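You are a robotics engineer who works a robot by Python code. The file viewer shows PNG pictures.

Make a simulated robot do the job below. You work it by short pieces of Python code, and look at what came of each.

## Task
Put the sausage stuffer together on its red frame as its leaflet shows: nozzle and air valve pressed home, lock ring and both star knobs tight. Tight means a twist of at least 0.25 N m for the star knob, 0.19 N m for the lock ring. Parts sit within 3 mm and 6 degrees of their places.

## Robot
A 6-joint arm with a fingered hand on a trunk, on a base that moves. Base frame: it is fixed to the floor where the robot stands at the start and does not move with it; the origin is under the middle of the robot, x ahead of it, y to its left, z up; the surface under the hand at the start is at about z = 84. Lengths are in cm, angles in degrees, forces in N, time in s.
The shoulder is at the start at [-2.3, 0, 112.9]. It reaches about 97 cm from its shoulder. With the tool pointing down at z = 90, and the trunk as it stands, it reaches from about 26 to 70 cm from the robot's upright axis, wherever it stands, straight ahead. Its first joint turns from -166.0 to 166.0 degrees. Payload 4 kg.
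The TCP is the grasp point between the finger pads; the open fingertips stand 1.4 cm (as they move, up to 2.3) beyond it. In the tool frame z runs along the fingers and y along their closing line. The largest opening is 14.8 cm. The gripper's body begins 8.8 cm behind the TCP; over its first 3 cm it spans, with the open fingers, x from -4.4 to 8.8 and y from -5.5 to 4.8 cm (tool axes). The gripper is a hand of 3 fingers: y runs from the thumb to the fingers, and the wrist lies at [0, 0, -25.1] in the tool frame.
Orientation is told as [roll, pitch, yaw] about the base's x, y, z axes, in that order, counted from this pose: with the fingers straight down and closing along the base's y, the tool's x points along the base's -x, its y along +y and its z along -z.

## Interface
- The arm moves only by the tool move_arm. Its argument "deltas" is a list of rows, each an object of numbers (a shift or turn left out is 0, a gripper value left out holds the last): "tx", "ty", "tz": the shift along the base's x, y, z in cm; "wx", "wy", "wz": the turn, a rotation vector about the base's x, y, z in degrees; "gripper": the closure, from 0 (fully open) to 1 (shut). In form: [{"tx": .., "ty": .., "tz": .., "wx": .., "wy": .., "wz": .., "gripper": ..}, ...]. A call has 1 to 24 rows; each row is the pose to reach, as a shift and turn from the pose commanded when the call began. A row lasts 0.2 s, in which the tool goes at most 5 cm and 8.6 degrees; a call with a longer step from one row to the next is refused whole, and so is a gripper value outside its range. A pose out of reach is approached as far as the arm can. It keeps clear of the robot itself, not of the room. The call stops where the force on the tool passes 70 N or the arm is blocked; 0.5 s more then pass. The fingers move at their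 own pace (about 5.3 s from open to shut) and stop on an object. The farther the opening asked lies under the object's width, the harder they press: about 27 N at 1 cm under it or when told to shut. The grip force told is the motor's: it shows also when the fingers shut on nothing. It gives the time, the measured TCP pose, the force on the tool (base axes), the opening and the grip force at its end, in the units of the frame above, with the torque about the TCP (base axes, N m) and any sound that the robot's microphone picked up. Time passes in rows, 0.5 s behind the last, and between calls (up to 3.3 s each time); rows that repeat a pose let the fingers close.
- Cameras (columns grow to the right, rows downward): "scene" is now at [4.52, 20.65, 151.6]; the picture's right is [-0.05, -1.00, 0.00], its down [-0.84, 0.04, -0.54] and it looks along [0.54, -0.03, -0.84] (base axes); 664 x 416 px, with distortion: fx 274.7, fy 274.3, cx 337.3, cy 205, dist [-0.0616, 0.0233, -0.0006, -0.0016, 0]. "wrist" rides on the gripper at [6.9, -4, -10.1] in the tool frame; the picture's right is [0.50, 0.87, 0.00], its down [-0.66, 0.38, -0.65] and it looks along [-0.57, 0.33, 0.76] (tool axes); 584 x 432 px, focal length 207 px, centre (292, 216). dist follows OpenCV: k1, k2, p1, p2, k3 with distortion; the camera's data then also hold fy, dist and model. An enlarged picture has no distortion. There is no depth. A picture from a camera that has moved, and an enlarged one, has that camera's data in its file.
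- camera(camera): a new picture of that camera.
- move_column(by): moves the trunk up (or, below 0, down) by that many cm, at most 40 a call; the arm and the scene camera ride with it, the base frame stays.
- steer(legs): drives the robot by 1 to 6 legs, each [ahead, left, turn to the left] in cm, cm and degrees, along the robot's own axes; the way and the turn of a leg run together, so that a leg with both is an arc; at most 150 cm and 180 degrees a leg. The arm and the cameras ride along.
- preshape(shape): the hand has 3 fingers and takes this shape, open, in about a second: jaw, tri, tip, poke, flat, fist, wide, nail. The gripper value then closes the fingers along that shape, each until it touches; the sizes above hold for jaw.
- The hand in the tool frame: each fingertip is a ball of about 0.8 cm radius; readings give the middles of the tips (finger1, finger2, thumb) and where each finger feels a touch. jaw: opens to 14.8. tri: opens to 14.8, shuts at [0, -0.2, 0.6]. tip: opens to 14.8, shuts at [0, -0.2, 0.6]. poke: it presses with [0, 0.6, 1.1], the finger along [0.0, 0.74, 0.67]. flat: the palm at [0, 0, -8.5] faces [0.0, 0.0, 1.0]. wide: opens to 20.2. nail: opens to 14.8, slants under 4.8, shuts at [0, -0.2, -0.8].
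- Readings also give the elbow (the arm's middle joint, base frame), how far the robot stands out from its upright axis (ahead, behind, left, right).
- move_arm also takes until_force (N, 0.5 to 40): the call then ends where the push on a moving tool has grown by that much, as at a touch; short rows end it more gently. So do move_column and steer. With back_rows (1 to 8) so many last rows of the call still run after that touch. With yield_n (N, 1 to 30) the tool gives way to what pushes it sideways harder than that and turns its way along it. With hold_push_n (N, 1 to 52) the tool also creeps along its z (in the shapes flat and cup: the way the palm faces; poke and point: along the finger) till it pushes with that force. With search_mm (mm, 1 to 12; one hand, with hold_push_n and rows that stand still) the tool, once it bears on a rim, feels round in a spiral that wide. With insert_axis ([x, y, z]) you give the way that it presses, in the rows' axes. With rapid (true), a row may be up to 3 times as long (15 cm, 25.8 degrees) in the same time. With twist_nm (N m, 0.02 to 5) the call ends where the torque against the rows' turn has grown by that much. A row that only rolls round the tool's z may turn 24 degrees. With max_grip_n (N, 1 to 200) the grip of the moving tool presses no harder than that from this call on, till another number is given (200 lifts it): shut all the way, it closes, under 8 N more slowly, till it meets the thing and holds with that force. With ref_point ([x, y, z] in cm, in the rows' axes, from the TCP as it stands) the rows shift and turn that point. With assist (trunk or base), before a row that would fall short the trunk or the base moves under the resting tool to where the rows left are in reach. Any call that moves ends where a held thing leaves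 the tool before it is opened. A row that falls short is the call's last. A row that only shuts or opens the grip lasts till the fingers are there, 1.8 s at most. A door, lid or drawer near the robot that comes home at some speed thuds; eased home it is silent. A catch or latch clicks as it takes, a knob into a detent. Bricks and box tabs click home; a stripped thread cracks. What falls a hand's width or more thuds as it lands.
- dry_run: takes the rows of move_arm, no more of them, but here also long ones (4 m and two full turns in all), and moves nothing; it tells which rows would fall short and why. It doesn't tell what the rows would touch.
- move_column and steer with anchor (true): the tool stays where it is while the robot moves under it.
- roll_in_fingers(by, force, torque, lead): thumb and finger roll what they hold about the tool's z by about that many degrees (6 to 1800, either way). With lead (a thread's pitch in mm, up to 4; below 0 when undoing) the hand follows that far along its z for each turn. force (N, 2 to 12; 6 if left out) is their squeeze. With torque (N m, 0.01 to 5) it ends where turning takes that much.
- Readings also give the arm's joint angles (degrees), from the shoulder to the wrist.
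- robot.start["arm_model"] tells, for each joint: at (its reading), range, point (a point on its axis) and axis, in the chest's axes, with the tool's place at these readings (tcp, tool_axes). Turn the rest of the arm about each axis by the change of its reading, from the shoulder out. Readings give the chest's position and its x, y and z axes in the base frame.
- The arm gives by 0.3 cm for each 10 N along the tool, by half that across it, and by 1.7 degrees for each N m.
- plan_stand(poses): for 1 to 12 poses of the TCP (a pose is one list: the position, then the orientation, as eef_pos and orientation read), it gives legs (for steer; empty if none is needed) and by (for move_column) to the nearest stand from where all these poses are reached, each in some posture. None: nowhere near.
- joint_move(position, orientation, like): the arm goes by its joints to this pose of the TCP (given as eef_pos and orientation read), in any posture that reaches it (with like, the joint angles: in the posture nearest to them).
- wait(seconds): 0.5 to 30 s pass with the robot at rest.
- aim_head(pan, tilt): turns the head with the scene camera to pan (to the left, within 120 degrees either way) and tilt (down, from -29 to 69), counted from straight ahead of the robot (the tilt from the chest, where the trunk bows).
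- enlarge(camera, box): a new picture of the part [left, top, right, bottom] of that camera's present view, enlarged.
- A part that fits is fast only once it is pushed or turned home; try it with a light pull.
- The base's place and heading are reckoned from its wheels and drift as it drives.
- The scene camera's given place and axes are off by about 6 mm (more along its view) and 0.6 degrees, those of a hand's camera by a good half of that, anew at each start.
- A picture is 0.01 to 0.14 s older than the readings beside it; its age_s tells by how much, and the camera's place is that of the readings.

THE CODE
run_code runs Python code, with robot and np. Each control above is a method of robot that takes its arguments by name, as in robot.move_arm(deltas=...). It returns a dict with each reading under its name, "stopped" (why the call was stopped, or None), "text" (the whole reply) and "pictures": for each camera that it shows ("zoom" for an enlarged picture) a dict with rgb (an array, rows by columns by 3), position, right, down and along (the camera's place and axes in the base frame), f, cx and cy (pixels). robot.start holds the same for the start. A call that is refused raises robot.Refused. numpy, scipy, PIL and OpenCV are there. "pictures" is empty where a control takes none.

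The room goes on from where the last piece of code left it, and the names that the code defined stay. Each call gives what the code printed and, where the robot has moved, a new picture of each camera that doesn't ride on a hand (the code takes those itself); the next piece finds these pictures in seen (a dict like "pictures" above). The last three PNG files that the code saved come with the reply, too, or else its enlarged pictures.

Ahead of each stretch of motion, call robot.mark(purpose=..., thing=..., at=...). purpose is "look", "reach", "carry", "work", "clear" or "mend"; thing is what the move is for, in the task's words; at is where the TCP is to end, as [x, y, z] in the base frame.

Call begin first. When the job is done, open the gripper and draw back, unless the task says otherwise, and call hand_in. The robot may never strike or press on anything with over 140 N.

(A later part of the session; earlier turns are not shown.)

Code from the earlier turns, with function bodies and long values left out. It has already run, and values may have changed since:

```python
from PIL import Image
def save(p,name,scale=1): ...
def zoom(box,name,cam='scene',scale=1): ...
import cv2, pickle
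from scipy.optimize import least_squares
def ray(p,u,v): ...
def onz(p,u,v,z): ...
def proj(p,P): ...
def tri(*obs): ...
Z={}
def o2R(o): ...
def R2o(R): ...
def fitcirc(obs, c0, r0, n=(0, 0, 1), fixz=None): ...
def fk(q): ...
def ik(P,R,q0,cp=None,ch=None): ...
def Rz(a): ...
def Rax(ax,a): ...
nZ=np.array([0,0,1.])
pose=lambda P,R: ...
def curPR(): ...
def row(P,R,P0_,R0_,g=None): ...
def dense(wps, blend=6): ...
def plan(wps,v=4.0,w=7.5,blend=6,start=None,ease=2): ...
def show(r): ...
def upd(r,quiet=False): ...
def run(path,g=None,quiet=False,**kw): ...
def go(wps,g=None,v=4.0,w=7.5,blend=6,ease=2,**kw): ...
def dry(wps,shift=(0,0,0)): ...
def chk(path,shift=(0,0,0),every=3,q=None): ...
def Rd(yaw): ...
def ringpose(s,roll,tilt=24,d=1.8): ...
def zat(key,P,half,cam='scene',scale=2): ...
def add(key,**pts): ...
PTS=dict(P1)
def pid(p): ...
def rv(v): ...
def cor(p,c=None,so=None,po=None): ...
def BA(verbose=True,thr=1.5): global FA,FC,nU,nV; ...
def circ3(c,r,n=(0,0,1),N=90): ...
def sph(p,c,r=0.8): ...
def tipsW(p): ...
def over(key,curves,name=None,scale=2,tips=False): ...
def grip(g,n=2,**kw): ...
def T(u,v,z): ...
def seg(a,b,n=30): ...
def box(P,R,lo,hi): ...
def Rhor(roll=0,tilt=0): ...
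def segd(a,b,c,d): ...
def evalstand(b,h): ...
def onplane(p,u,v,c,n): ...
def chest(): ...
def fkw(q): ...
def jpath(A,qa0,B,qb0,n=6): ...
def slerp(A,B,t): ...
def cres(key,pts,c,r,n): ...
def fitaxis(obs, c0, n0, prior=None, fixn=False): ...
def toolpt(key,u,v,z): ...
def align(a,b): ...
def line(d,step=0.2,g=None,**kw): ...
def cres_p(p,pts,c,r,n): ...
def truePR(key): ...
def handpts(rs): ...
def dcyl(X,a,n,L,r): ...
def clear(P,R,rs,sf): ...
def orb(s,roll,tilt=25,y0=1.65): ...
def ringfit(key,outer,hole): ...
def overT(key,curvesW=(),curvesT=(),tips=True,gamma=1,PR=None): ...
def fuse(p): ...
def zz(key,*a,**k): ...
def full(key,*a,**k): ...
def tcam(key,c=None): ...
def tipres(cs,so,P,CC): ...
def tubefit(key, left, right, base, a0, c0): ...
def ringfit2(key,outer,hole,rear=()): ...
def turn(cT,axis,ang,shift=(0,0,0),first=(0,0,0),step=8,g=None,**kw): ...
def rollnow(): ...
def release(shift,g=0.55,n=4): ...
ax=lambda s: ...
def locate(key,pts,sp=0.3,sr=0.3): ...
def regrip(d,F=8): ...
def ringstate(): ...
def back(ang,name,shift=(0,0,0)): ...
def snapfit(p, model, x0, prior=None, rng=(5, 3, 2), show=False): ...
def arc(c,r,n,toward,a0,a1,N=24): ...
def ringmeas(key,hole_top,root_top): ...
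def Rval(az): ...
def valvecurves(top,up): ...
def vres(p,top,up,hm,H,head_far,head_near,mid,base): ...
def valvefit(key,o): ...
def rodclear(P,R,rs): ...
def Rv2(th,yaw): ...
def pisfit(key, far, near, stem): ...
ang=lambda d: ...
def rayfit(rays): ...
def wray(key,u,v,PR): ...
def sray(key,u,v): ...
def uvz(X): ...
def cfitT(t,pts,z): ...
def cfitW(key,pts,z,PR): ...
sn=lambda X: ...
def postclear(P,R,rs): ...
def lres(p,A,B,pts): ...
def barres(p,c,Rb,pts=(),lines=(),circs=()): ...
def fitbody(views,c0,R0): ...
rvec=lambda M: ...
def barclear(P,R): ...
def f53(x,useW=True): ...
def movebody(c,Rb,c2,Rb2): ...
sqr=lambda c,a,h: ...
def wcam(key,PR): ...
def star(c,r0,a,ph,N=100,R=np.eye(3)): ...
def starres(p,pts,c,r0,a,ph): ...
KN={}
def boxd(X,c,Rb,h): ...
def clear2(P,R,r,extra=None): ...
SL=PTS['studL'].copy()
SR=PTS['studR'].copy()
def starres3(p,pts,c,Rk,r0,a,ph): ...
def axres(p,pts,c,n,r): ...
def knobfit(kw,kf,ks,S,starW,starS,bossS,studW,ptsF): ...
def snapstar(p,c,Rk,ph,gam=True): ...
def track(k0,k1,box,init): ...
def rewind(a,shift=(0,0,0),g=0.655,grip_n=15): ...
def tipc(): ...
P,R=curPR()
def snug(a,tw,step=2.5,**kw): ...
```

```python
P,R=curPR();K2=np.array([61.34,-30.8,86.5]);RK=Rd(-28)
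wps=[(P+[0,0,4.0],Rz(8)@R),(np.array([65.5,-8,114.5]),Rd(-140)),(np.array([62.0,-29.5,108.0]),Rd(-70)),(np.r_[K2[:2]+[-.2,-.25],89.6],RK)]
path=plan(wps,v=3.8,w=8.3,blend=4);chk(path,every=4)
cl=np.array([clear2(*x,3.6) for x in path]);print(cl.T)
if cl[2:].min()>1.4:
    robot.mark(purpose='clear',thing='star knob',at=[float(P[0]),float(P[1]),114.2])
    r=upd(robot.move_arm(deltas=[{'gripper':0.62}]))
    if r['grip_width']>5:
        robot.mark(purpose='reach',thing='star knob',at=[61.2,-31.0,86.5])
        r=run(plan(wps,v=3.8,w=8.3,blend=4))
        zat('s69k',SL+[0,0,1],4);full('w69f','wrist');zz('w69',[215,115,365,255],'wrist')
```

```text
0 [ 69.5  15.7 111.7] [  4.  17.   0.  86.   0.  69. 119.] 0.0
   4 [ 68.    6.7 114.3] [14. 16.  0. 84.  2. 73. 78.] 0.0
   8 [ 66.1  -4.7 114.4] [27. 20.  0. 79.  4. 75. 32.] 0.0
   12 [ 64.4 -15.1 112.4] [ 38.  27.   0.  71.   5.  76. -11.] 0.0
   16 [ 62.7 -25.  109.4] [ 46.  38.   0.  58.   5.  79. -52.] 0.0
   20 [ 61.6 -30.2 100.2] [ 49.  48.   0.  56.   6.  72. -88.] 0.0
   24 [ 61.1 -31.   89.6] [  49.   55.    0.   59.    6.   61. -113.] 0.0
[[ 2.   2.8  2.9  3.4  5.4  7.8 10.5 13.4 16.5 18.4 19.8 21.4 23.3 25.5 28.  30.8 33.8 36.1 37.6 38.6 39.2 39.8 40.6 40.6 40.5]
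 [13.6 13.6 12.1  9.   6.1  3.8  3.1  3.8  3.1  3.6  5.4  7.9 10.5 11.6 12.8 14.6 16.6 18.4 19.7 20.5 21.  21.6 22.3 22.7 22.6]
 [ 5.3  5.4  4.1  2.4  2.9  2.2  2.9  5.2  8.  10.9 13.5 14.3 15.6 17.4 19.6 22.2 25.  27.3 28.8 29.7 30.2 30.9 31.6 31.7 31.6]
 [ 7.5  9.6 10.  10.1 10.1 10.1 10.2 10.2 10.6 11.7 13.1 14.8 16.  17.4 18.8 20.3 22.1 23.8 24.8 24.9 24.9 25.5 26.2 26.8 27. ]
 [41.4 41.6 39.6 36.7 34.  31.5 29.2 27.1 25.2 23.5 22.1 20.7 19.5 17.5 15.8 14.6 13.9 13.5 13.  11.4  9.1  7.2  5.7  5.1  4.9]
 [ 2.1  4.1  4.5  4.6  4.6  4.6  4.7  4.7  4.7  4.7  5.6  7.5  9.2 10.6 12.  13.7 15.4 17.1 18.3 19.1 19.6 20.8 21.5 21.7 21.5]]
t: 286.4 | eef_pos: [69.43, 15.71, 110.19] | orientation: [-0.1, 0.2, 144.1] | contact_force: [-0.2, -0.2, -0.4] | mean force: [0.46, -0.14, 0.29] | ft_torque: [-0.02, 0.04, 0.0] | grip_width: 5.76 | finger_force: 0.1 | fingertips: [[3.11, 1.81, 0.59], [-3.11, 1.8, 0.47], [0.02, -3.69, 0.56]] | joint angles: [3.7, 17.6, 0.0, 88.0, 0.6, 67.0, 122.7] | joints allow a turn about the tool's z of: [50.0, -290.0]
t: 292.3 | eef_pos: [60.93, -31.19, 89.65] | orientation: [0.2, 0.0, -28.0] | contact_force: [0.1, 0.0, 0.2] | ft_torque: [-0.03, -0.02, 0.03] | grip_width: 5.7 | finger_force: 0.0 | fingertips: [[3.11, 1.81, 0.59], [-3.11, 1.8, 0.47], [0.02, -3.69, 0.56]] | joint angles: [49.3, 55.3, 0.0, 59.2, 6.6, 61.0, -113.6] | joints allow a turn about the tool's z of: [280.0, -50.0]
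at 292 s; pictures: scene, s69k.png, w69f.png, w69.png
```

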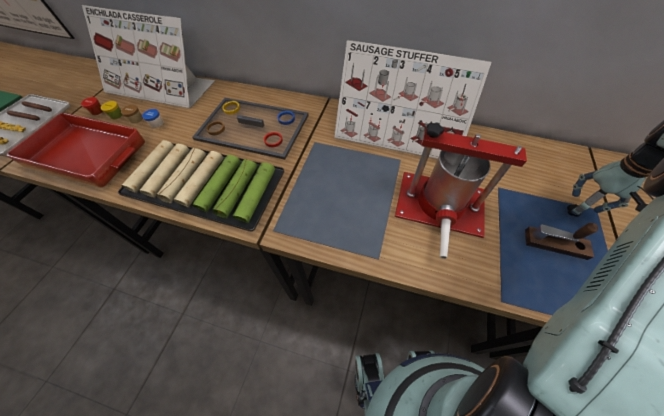

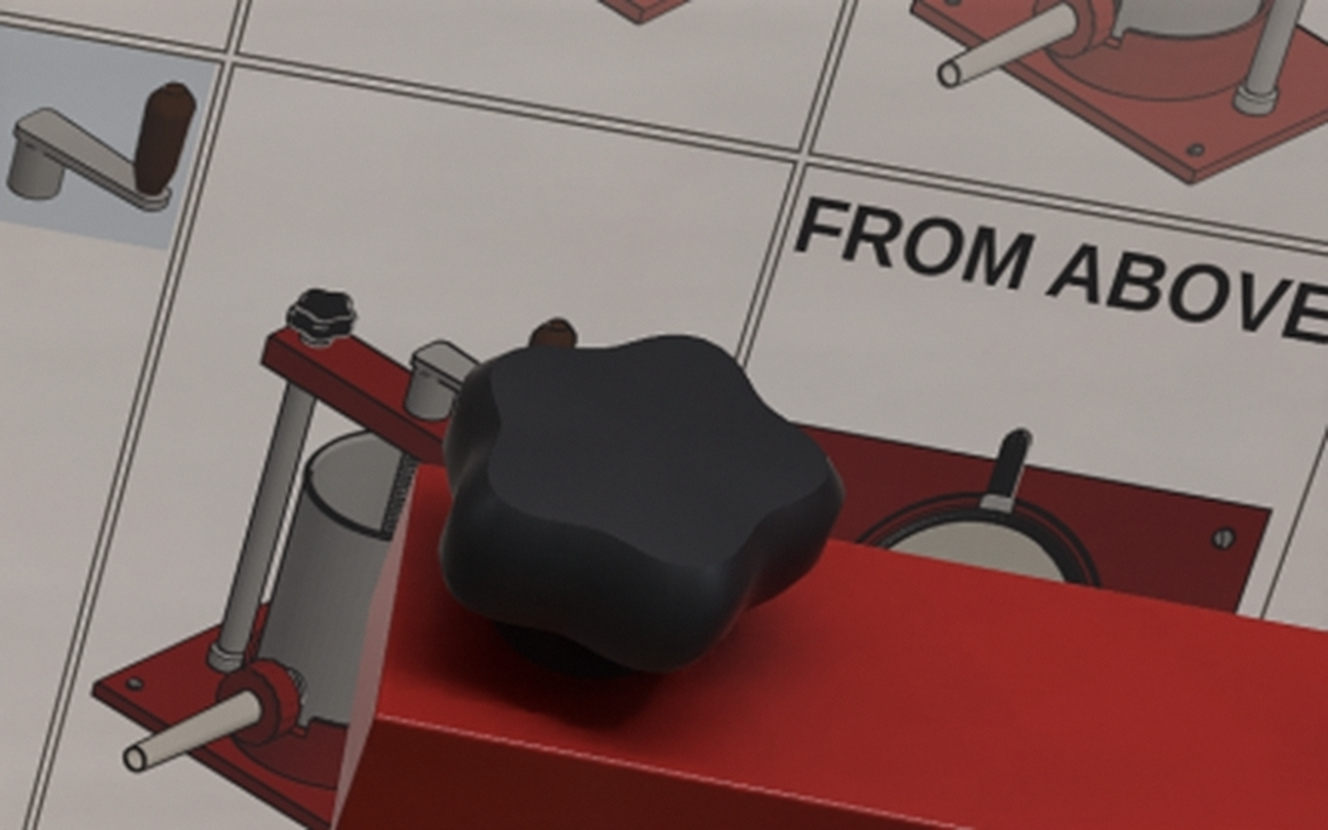

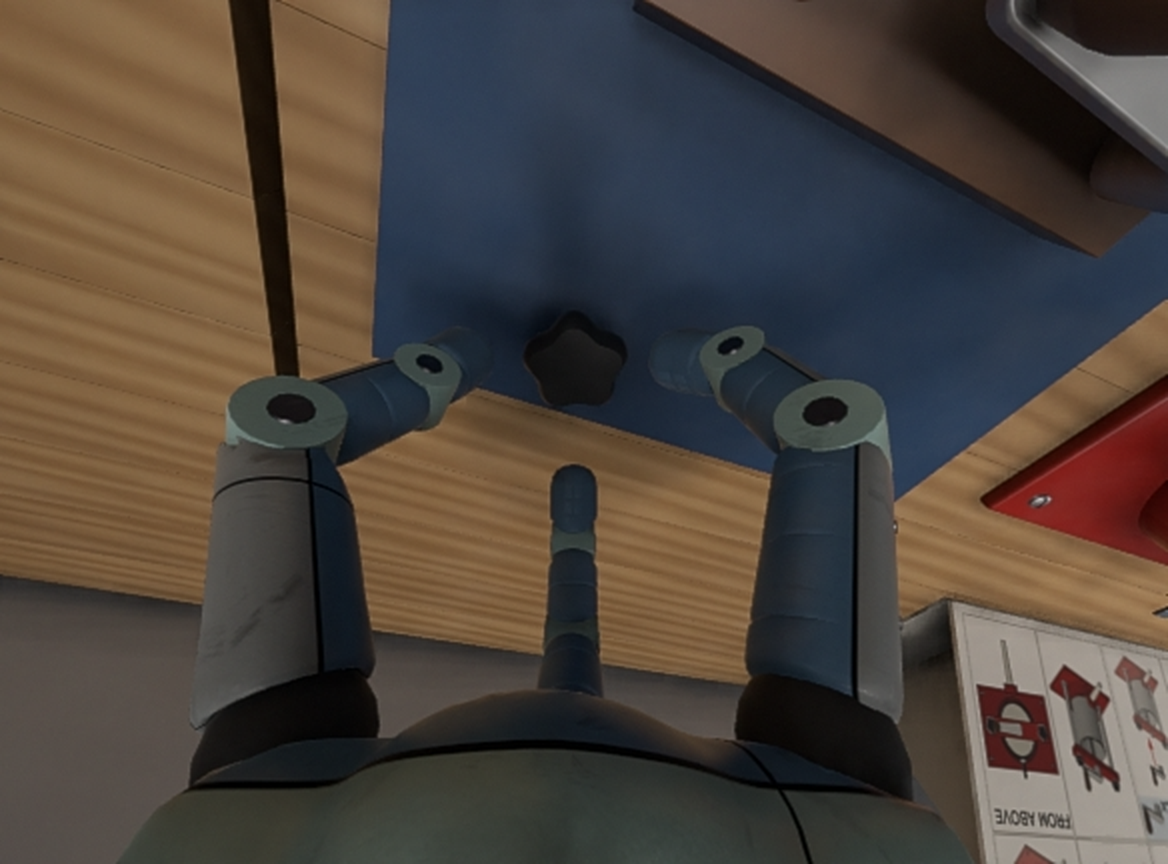

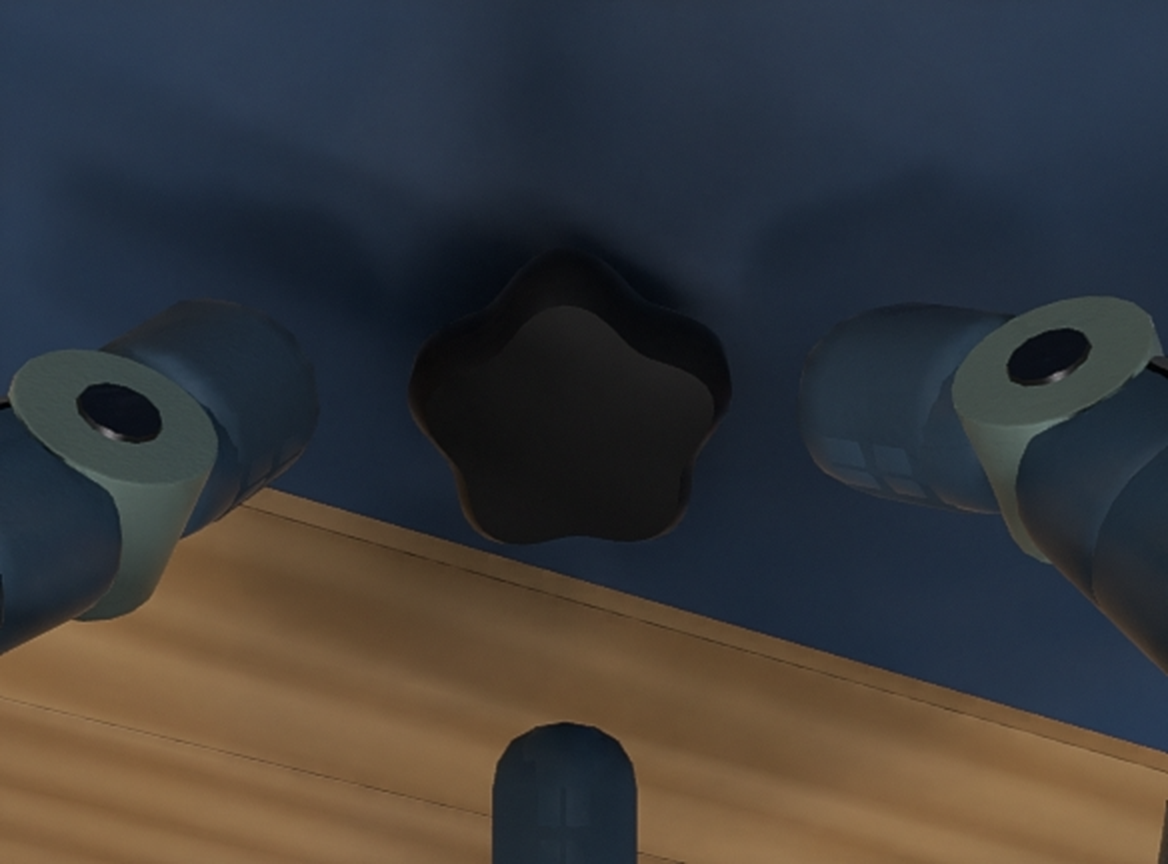

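```python
PR69=locate('w69f',[('w69f','matR_BR',(373,356)),('w69f','screwBR',(1041,500))]);print(PR69[0],R2o(PR69[1]))
k2n=[(565,306),(598,320),(630,348),(680,369),(711,395),(708,432),(686,465),(680,510),(660,535),(625,542),(580,536),(520,544),(480,530),(466,490),(452,455),(425,415),(440,383),(495,358),(530,322)]
t=tcam('w69')
for z in (2.9,3.1,3.3):
    s=min([least_squares(lambda x:starres(t,k2n,np.r_[x[:2],z],x[2],.111,x[3]),[0,0,1.6,ph]) for ph in (0,24,48)],key=lambda s:s.cost);print(z,s.x,np.abs(s.fun).max())
print(PR69[1].T@(np.r_[KN['knob2'][:2],86.5]-PR69[0]))
zz('w69c',[400,0,584,136],'wrist');zat('s69c',[52.5,-19.5,90],6.5)
```

```text
locate [ 0.134  0.101 -0.035  0.111 -0.028 -0.156] [ 0.1 -0.1 -0.1  0.2]
[ 61.064 -31.089  89.615] [  0.311   0.028 -28.156]
2.9 [ -0.113   0.154   1.585 -31.972] 0.05119627342957478
3.1 [ -0.225   0.214   1.609 -31.972] 0.05198369997453267
3.3 [ -0.337   0.274   1.633 -31.972] 0.05277112480870794
[-0.111  0.365  3.117]
at 292 s; pictures: w69c.png, s69c.png
```

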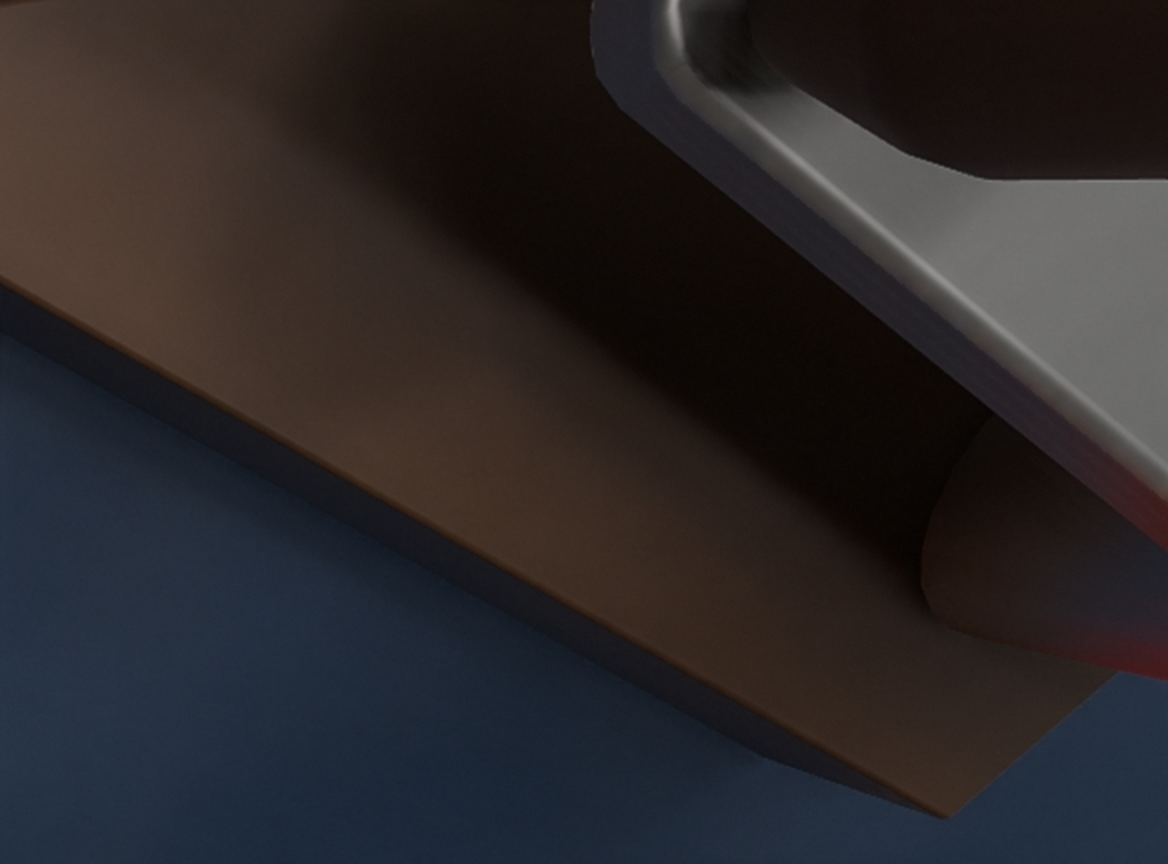

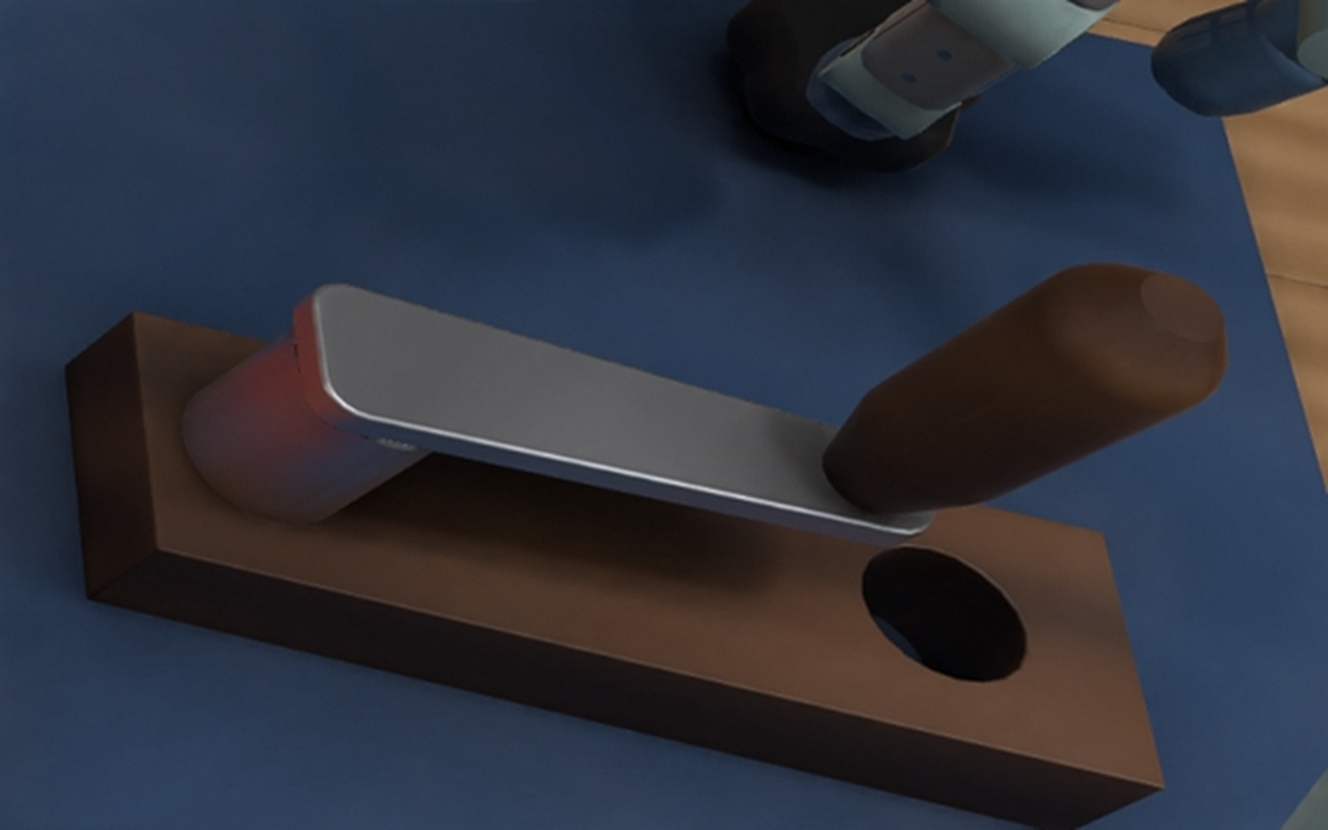

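```python
P,R=curPR();Pg=P+R@[-0.13,0.12,3.15]
r=go([(np.r_[Pg[:2],Pg[2]+1.8],RK),(Pg,RK)],v=1.1,ease=2,blend=.7,g=0.65)
r=grip(1.0,2,max_grip_n=15)
zz('w70',[215,135,365,255],'wrist')
P,R=curPR();Pe=np.r_[SR[:2]+[-.18,0.03],112.7]
wps=[(P+[0,0,5],R),(np.array([62.0,-23,110]),Rd(15)),(Pe+[0,-2,2.5],Rd(45)),(Pe,Rd(48))]
path=plan(wps,v=3.6,w=7,blend=4,ease=3);q=chk(path,every=5)
cl=np.array([clear2(*x,2.4,[0,0,1.0,1.6]) for x in path]);print(cl.T)
ok=3.0<r['grip_width']<3.9 and all(t is not None for t in r['touch'])
if ok and cl[:-3].min()>1.4:
    robot.mark(purpose='carry',thing='star knob',at=[float(Pe[0]),float(Pe[1]),111.0])
    r=run(path)
    full('w71f','wrist');zz('w71',[215,135,365,255],'wrist');zat('s71k',SR+[0,0,1],4)
```

```text
t: 293.6 | eef_pos: [61.22, -30.85, 86.56] | orientation: [-0.3, -0.2, -28.2] | contact_force: [-0.4, 0.4, 1.7] | ft_torque: [-0.02, 0.01, 0.01] | grip_width: 5.25 | finger_force: 0.1 | fingertips: [[2.94, 1.69, 0.65], [-2.85, 1.77, 0.57], [0.03, -3.41, 0.64]] | joint angles: [48.6, 57.4, 0.0, 60.0, 6.3, 57.6, -113.0] | joints allow a turn about the tool's z of: [280.0, -60.0]
t: 295.2 | eef_pos: [61.2, -30.85, 86.54] | orientation: [-0.3, -0.2, -28.2] | contact_force: [0.7, 0.3, 0.4] | mean force: [-0.07, -0.04, 0.07] | ft_torque: [0.03, 0.01, -0.01] | grip_width: 3.56 | finger_force: 14.7 | fingertips: [[1.97, 1.2, 0.49], [-2.03, 1.19, 0.49], [-0.02, -2.47, 0.47]] | touch: [[1.57, 0.85, 0.46], [-1.63, 0.9, 0.52], [0.09, -1.99, 0.57]] | joint angles: [48.6, 57.4, 0.0, 60.1, 6.3, 57.5, -113.0] | joints allow a turn about the tool's z of: [280.0, -60.0]
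   0 [ 61.2 -30.8  87.6] [  49.   56.    0.   60.    6.   58. -113.] 0.0
   5 [ 61.6 -26.8 101. ] [  47.   42.    0.   65.    6.   68. -132.] 0.0
   10 [ 62.5 -16.1 111.8] [  40.   26.    0.   74.    5.   74. -156.] 0.0
   15 [ 63.5  -2.  113.4] [  26.   15.    0.   88.    3.   71. -163.] 0.0
   16 [ 63.5  -1.5 112.7] [  25.   14.    0.   90.    3.   69. -164.] 0.0
[[40.  40.2 40.  39.5 38.3 37.2 36.2 35.1 33.  30.  26.6 23.3 20.3 17.5 15.3 13.7 13. ]
 [22.  22.2 22.3 21.5 20.2 19.2 18.5 17.6 15.7 13.   9.9  7.   4.8  3.4  2.1  0.9  0.2]
 [31.1 31.3 31.1 30.7 29.4 28.2 27.3 26.4 24.3 21.2 17.9 14.8 11.9  9.2  7.1  5.4  4.6]
 [26.8 26.7 26.3 25.6 24.9 24.5 23.4 22.5 21.3 19.  16.4 14.2 12.5 11.4 10.2  8.7  7.8]
 [ 4.5  5.3  5.1  5.5  6.2  7.7  9.6 11.8 13.9 15.8 17.6 19.7 22.2 24.8 26.3 26.5 26.4]
 [20.7 21.1 21.  20.  18.8 18.  17.5 16.1 14.5 12.   9.   6.6  4.9  4.1  3.6  2.5  1.8]]
t: 299.0 | eef_pos: [63.24, -1.56, 112.68] | orientation: [-0.2, 0.0, 48.3] | contact_force: [0.3, 0.6, 0.6] | ft_torque: [-0.05, 0.01, 0.04] | grip_width: 3.56 | finger_force: 15.0 | fingertips: [[2.15, 1.1, 0.49], [-2.03, 1.19, 0.49], [-0.02, -2.47, 0.47]] | touch: [[1.75, 0.8, 0.56], [-1.65, 0.9, 0.5], [0.01, -2.07, 0.47]] | joint angles: [25.6, 14.1, 0.0, 90.2, 3.3, 68.9, -164.2] | joints allow a turn about the tool's z of: [330.0, 0.0]
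at 299 s; pictures: scene, w71f.png, w71.png, s71k.png
```

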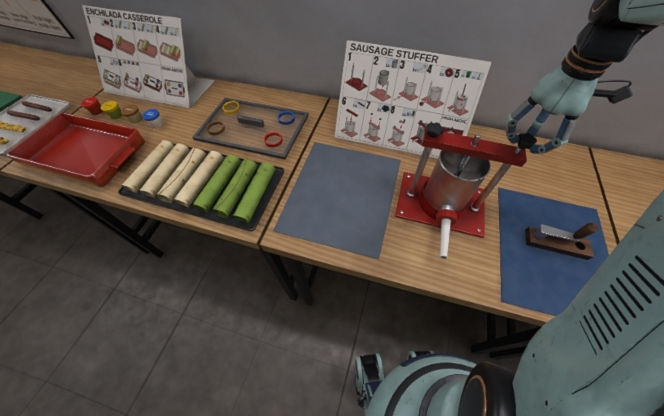

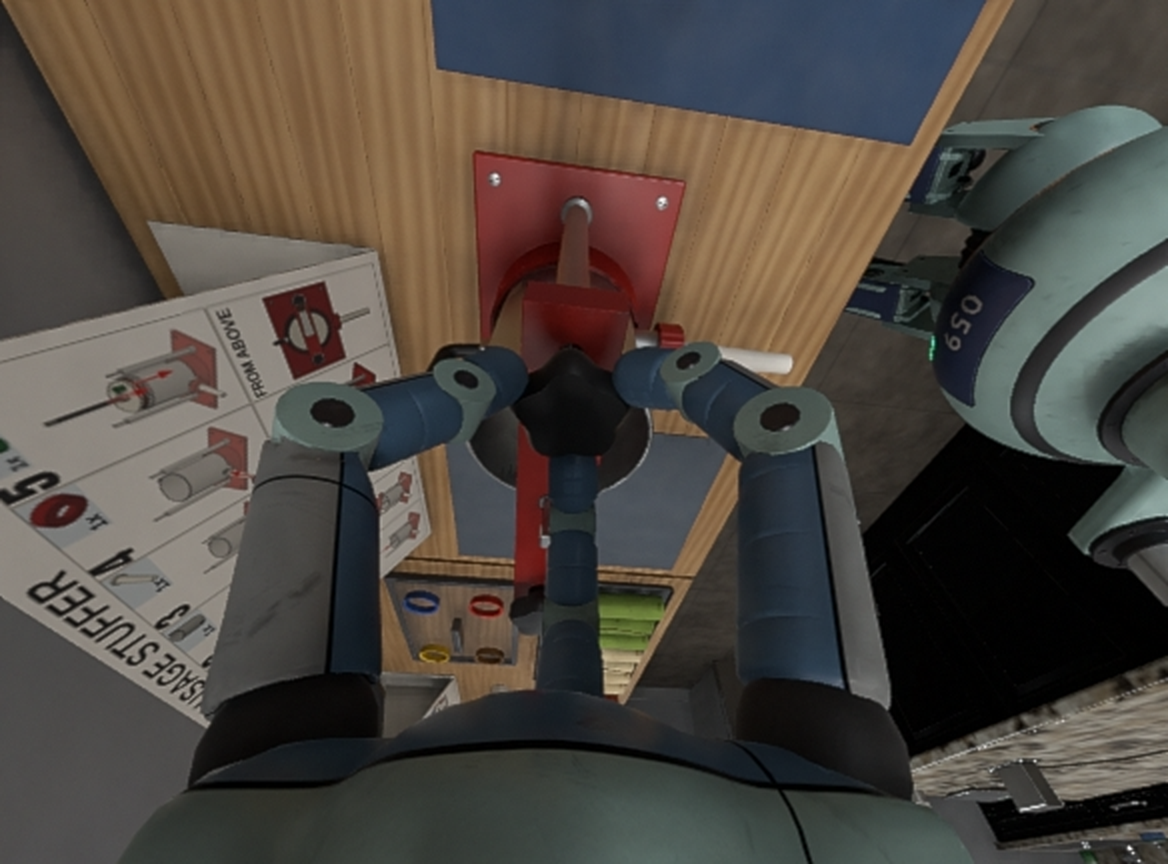

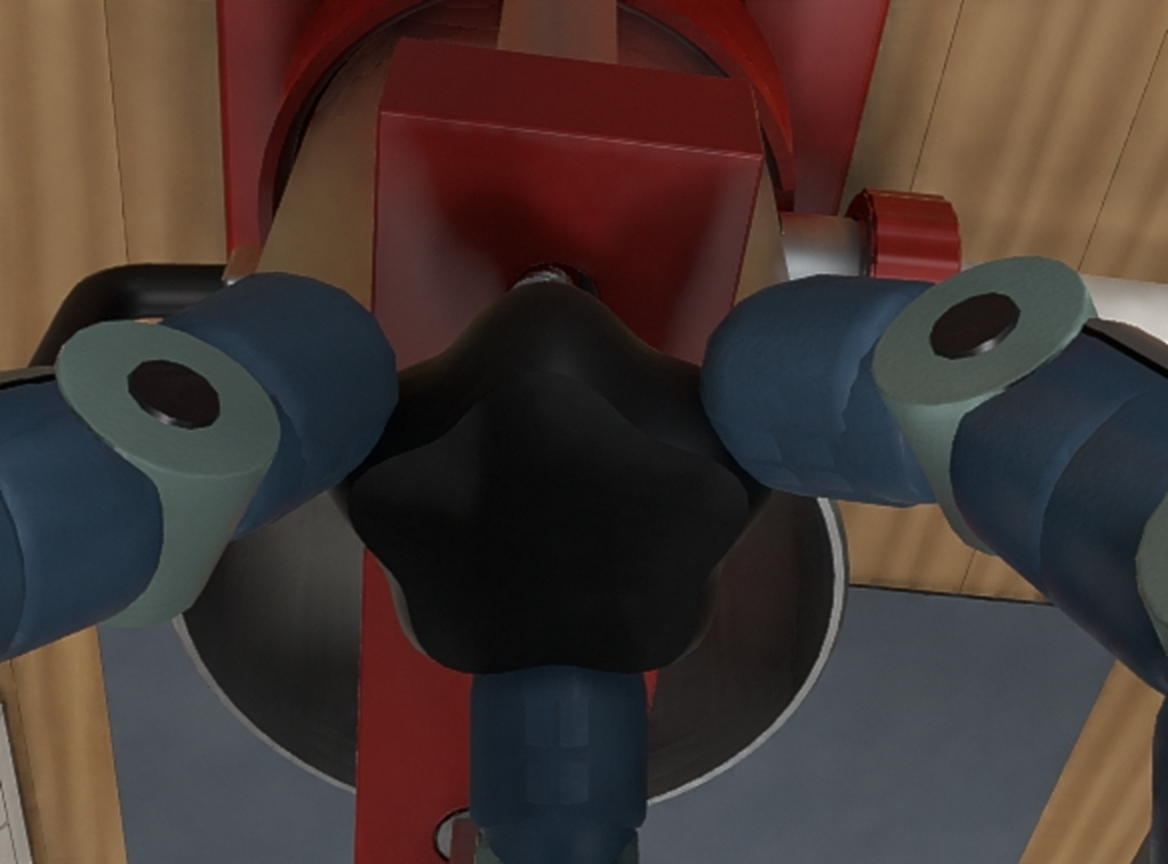

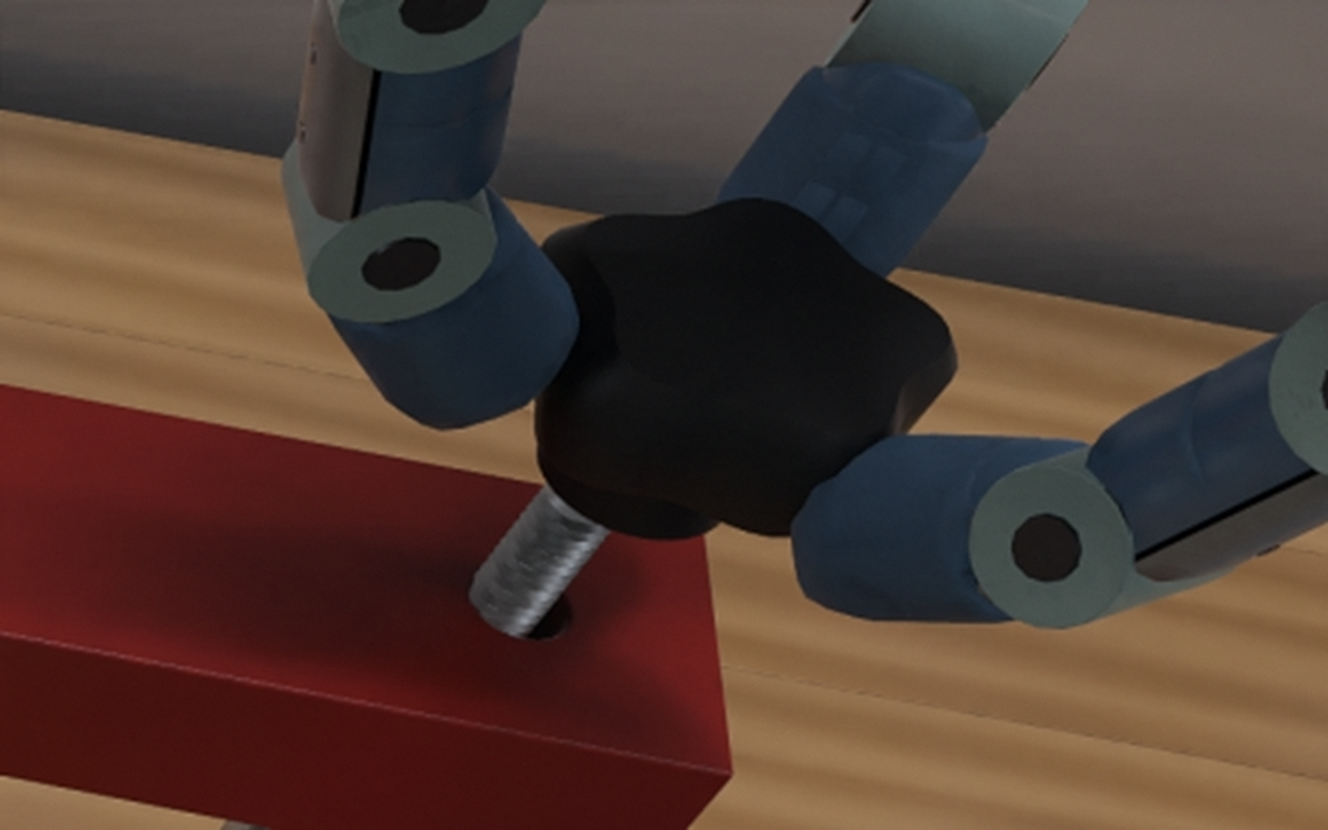

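```python
p56=cor(Z['s56']);S2=onz(p56,1139/2,459/2,109.9);cBR=onz(p56,1198/2,471/2,108.3);cFR=onz(p56,1213/2,605/2,108.3);print(uvz(S2),uvz(cBR),uvz(cFR),uvz(onz(cor(Z['s71k']),733/2,773/2,108.3)))
conv=lambda k0,k1,u,v:proj(tcam(k1),onz(tcam(k0),u/2,v/2,5))[0]*2
sW2=[(552,371),(597,391),(640,432),(705,456),(744,488),(738,535),(711,578),(700,630),(675,661),(630,672),(560,666),(480,673),(435,660),(412,620),(398,582),(354,520),(356,480),(400,458),(455,432),(505,390)]
sS2=[(620,214),(680,215),(720,205),(760,198),(800,211),(840,247),(890,282),(940,315),(947,345),(920,372),(897,410),(860,441),(790,430),(730,402),(660,386),(620,360),(610,305),(586,258),(590,225)]
cb,Rk,PR71=knobfit('w71','w71f','s71k',S2,sW2,sS2,[(575,510),(610,529),(665,540),(700,535),(718,524)],[(513,289)],[(cBR,conv('w71','w71f',381,112)),(cFR,conv('w71','w71f',764,156)),(PTS['screwBR'],(494,179)),(PTS['screwFR'],(662,203)),(PTS['matR_BL'],(437,68)),(PTS['matR_FL'],(911,145))])
print(axres(wcam('w71',PR71),[(499,45),(617,60)],S2,nZ,.9))
ct=cb+2.27*Rk[:,2]
im=lambda k,g:(np.clip((cv2.resize(Z[k]['rgb'],None,fx=2,fy=2,interpolation=cv2.INTER_CUBIC)/255.)**g,0,1)*255).astype(np.uint8)
for k,pts in (('w71',sW2),('s71k',sS2)):
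    a=im(k,.45)
    for q in pts: cv2.circle(a,q,2,(0,255,0),-1)
    Image.fromarray(a).save(k+'_o.png')
```

```text
[  0.02  -9.17 109.9 ] [  1.93 -11.33 108.3 ] [ -2.03 -11.31 108.3 ] [ -2.02 -11.29 108.3 ]
[ 0.9 -0.1 -0.8  0.3 -0.6 -1.3  0.4  1.3  0.3 -0.3  0.3 -0.6  0.1 -0.1  0.1 -0.5  1.5 -0.2 -0.3 -1.4  0.4  0.  -0.4  0.3 -0.2 -0.8  0.3  0.7 -0.4 -0.2  0.8
  0.3  1.8 -0.5 -1.1 -0.2  0.2  0.2  0.   0.  -0.3 -0.2 -0.1  0.1  0.1 -0.6 -0.6  0.4  0.3  0.8 -0.   1.1 -0.4 -0.2  0.2 -0.8  0.   0.6 -1.  -0.   0.6  0.1
 -0.3 -0.1 -0.2 -1.5 -0. ]
[ 63.491  -1.643 112.556  -0.106  -0.338   1.624  -0.106   7.338   0.176  -0.298  -0.01    0.19    0.034  -0.087   2.252] sd [0.015 0.017 0.016 0.364 0.368]
bottom - stud [-0.206 -0.14   0.404] top in tool [-0.21   0.088  0.114] axis in tool [0.027 0.274]
[ 0.035 -0.063]
at 299 s; pictures: w71_o.png, s71k_o.png
```

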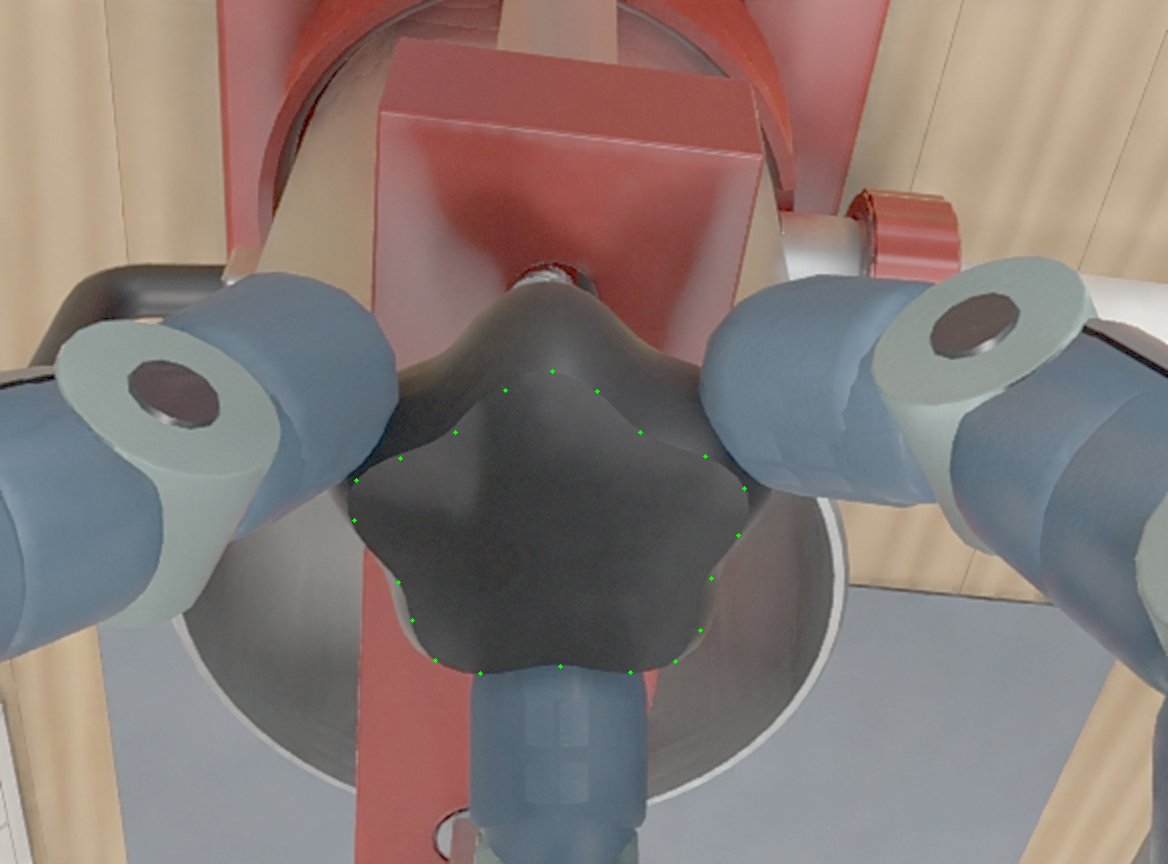

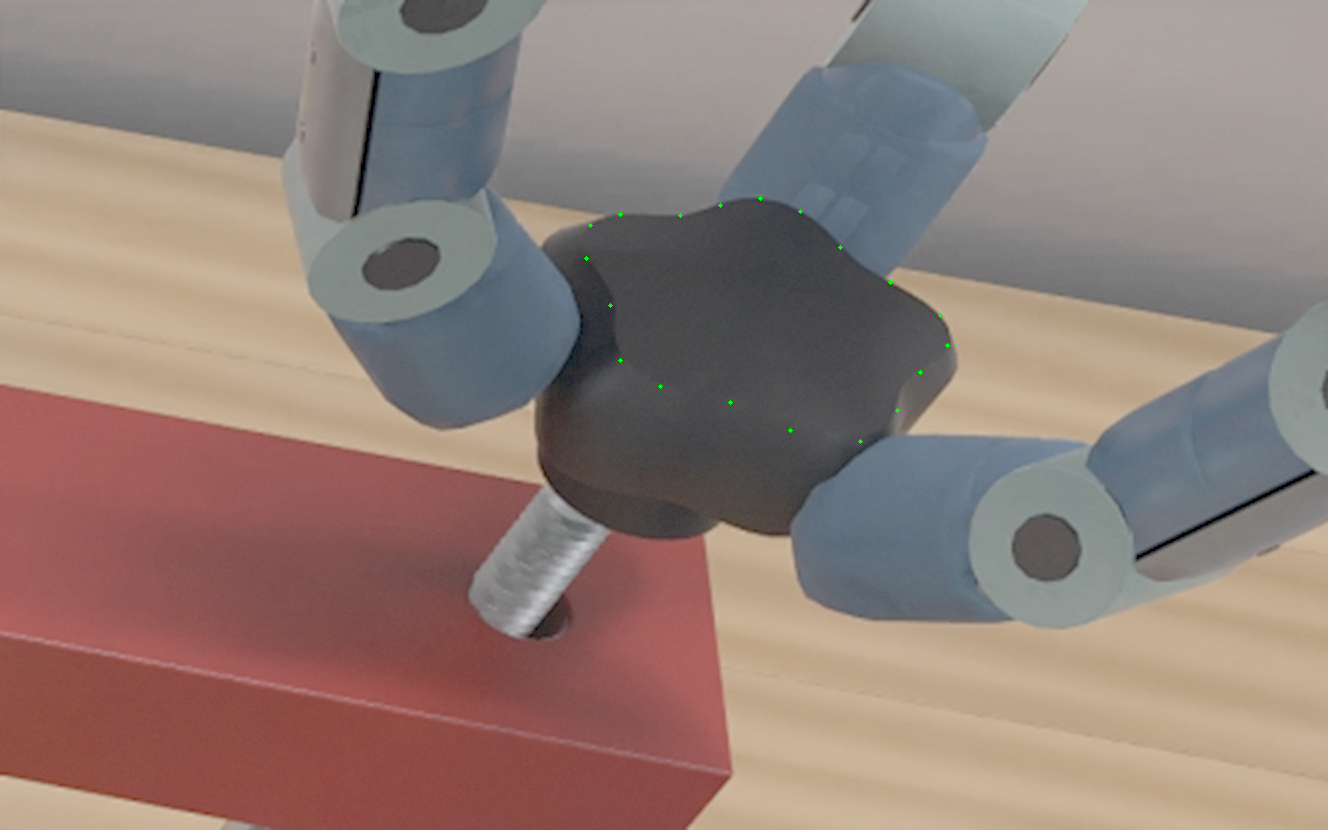

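```python
P,R=curPR()
zs=np.r_[0.03,0.12,0.25,0.4,0.55,0.7,0.9,1.1,1.3,1.45,1.6,1.75,1.9,2.05]
r=upd(robot.move_arm(deltas=[{'tx':0.23,'ty':0.14,'tz':float(-z)} for z in zs],until_force=4.0))
print(curPR()[0]-P)
zz('w72',[215,135,365,255],'wrist');zat('s72k',SR+[0,0,1],4)
```

```text
t: 300.9 | eef_pos: [63.67, -1.36, 112.31] | orientation: [-0.2, -0.1, 48.2] | contact_force: [0.0, -0.3, 0.9] | ft_torque: [0.02, 0.01, -0.01] | grip_width: 3.54 | finger_force: 14.8 | fingertips: [[2.15, 1.1, 0.49], [-1.97, 1.12, 0.48], [-0.02, -2.47, 0.47]] | touch: [[1.73, 0.81, 0.51], [-1.61, 0.89, 0.49], [0.07, -2.03, 0.54]] | joint angles: [25.2, 14.8, 0.0, 89.7, 3.3, 68.7, -163.8] | joints allow a turn about the tool's z of: [330.0, 0.0] | stopped in row 7: the force on the tool changed by as much as was asked; the commanded pose now lies on the row's line, as far along as the tool got
[ 0.43  0.2  -0.37]
at 301 s; pictures: scene, w72.png, s72k.png
```

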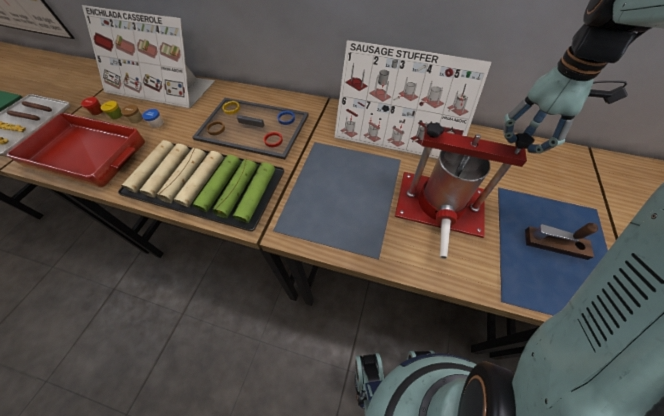

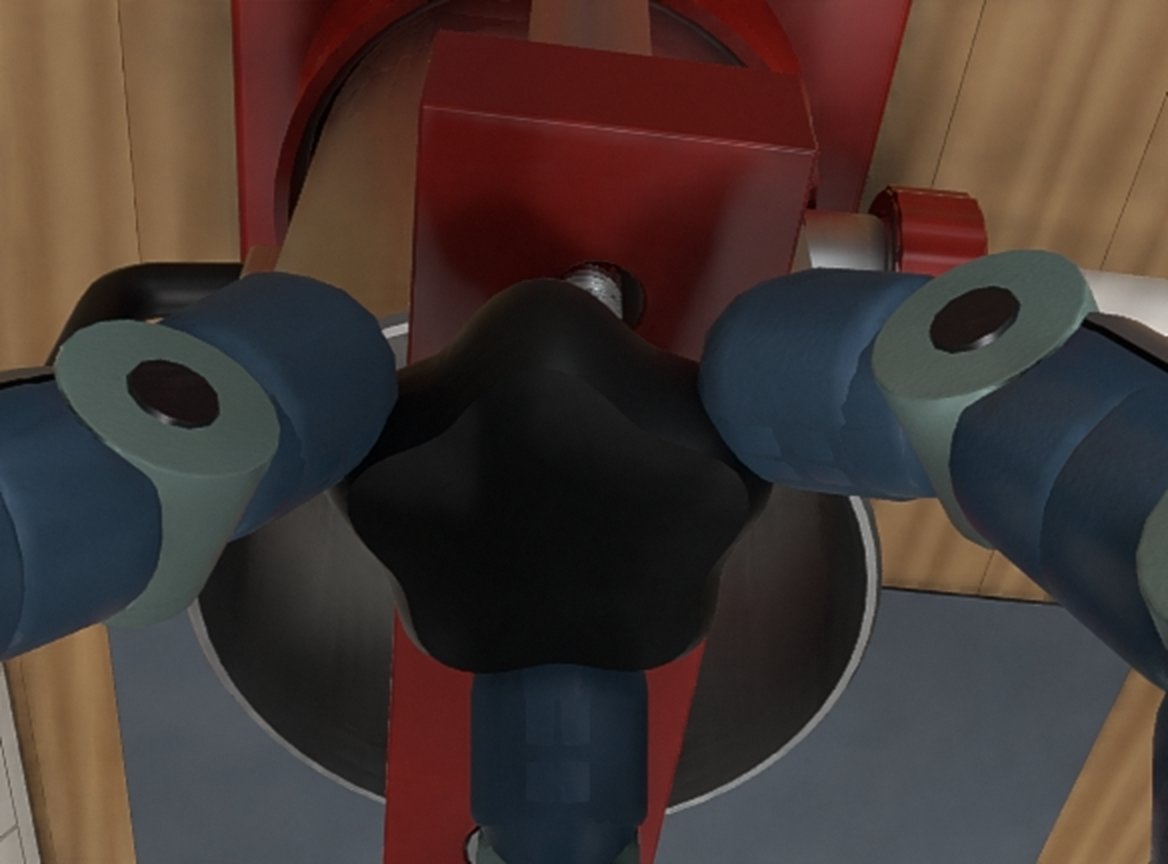

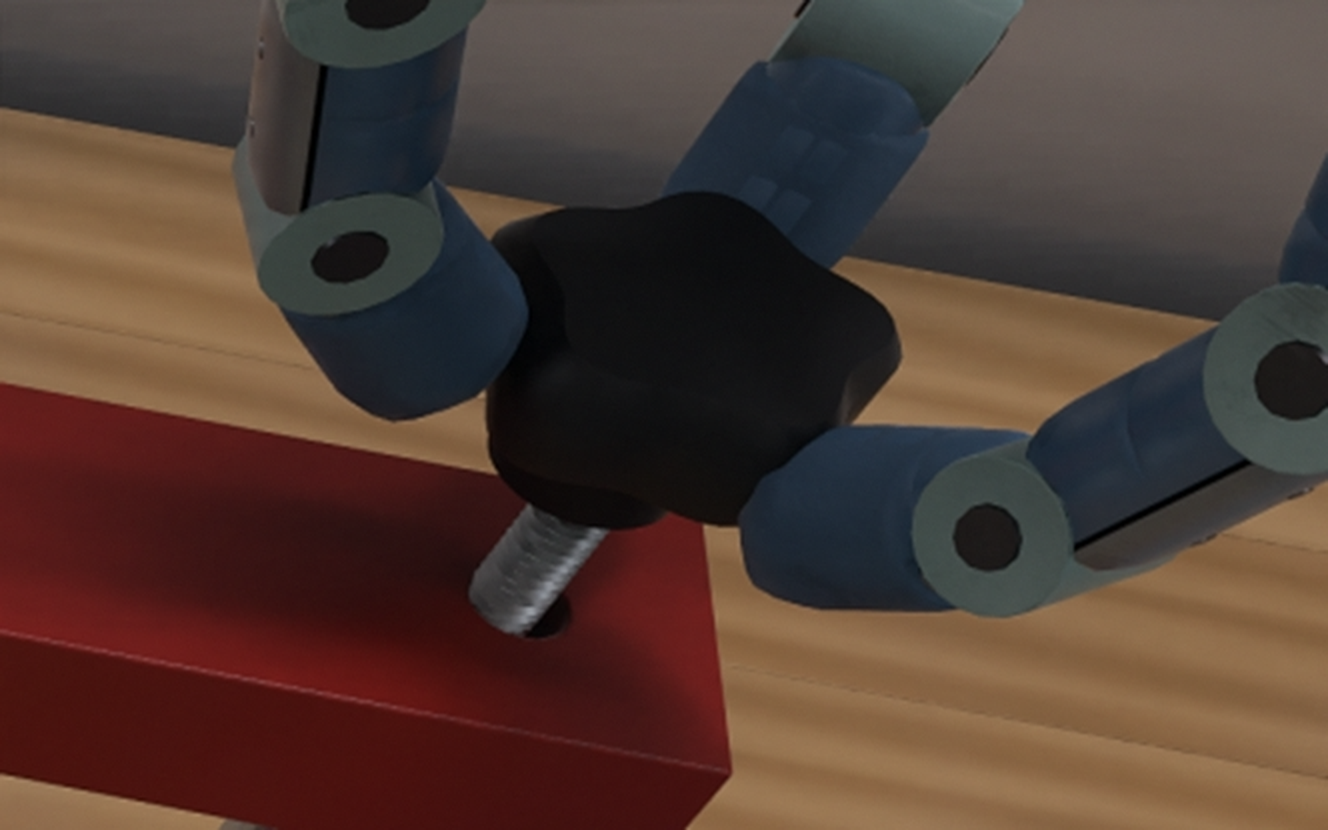

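```python
full('w72f','wrist')
fW=track('w71','w72',(400,330,720,660),(0,-1));fS=track('s71k','s72k',(570,195,950,430),(-52,-7));print((fW(sW2)-sW2).mean(0),(fS(sS2)-sS2).mean(0))
def tmatch(k0,k1,u,v,h=8,w=14):
    g=lambda k:cv2.resize(Z[k]['rgb'],None,fx=4,fy=4,interpolation=cv2.INTER_CUBIC).astype(np.float32)
    a,b=g(k0),g(k1);U,V=int(round(u*2)),int(round(v*2));h*=4;w*=4
    m=cv2.matchTemplate(b[V-h-w:V+h+w,U-h-w:U+h+w],a[V-h:V+h,U-h:U+h],cv2.TM_CCOEFF_NORMED);_,s,_,l=cv2.minMaxLoc(m);return (u+(l[0]-w)/2,v+(l[1]-w)/2)
ff=[(PTS[n],tmatch('w71f','w72f',*uv)) for n,uv in [('screwBR',(494,179)),('screwFR',(662,203)),('matR_BL',(437,68)),('matR_FL',(911,145))]]
cb,Rk,PR72=knobfit('w72','w72f','s72k',S2,fW(sW2),fS(sS2),fS([(575,510),(610,529),(665,540),(700,535),(718,524)]),[(622,300)],[(cBR,conv('w72','w72f',422,104)),(cFR,conv('w72','w72f',818,151))]+ff)
```

```text
0.986
0.998
[ 0.269 -2.091] [-53.412  -8.37 ]
Traceback (most recent call last):
  File "code134", line 8, in <module>
    cb,Rk,PR72=knobfit('w72','w72f','s72k',S2,fW(sW2),fS(sS2),fS([(575,510),(610,529),(665,540),(700,535),(718,524)]),[(622,300)],[(cBR,conv('w72','w72f',422,104)),(cFR,conv('w72','w72f',818,151))]+ff)
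               ~~~~~~~^^^^^^^^^^^^^^^^^^^^^^^^^^^^^^^^^^^^^^^^^^^^^^^^^^^^^^^^^^^^^^^^^^^^^^^^^^^^^^^^^^^^^^^^^^^^^^^^^^^^^^^^^^^^^^^^^^^^^^^^^^^^^^^^^^^^^^^^^^^^^^^^^^^^^^^^^^^^^^^^^^^^^^^^^^^^^^^^^^^
  File "code117", line 16, in knobfit
    s=min([least_squares(f,np.r_[P,0,0,1.625,.11,ph,np.zeros(6),2.4]) for ph in (0,18,36,54)],key=lambda s:s.cost);x=s.x
           ~~~~~~~~~~~~~^^^^^^^^^^^^^^^^^^^^^^^^^^^^^^^^^^^^^^^^^^^^^
  File "code117", line 13, in f
    if bossS: r.append(cres_p(ps,bossS,c-x[14]*Rk[:,2],.94,Rk[:,2])/1.5)
       ^^^^^
ValueError: The truth value of an array with more than one element is ambiguous. Use a.any() or a.all()
at 301 s; pictures: w72f.png
```

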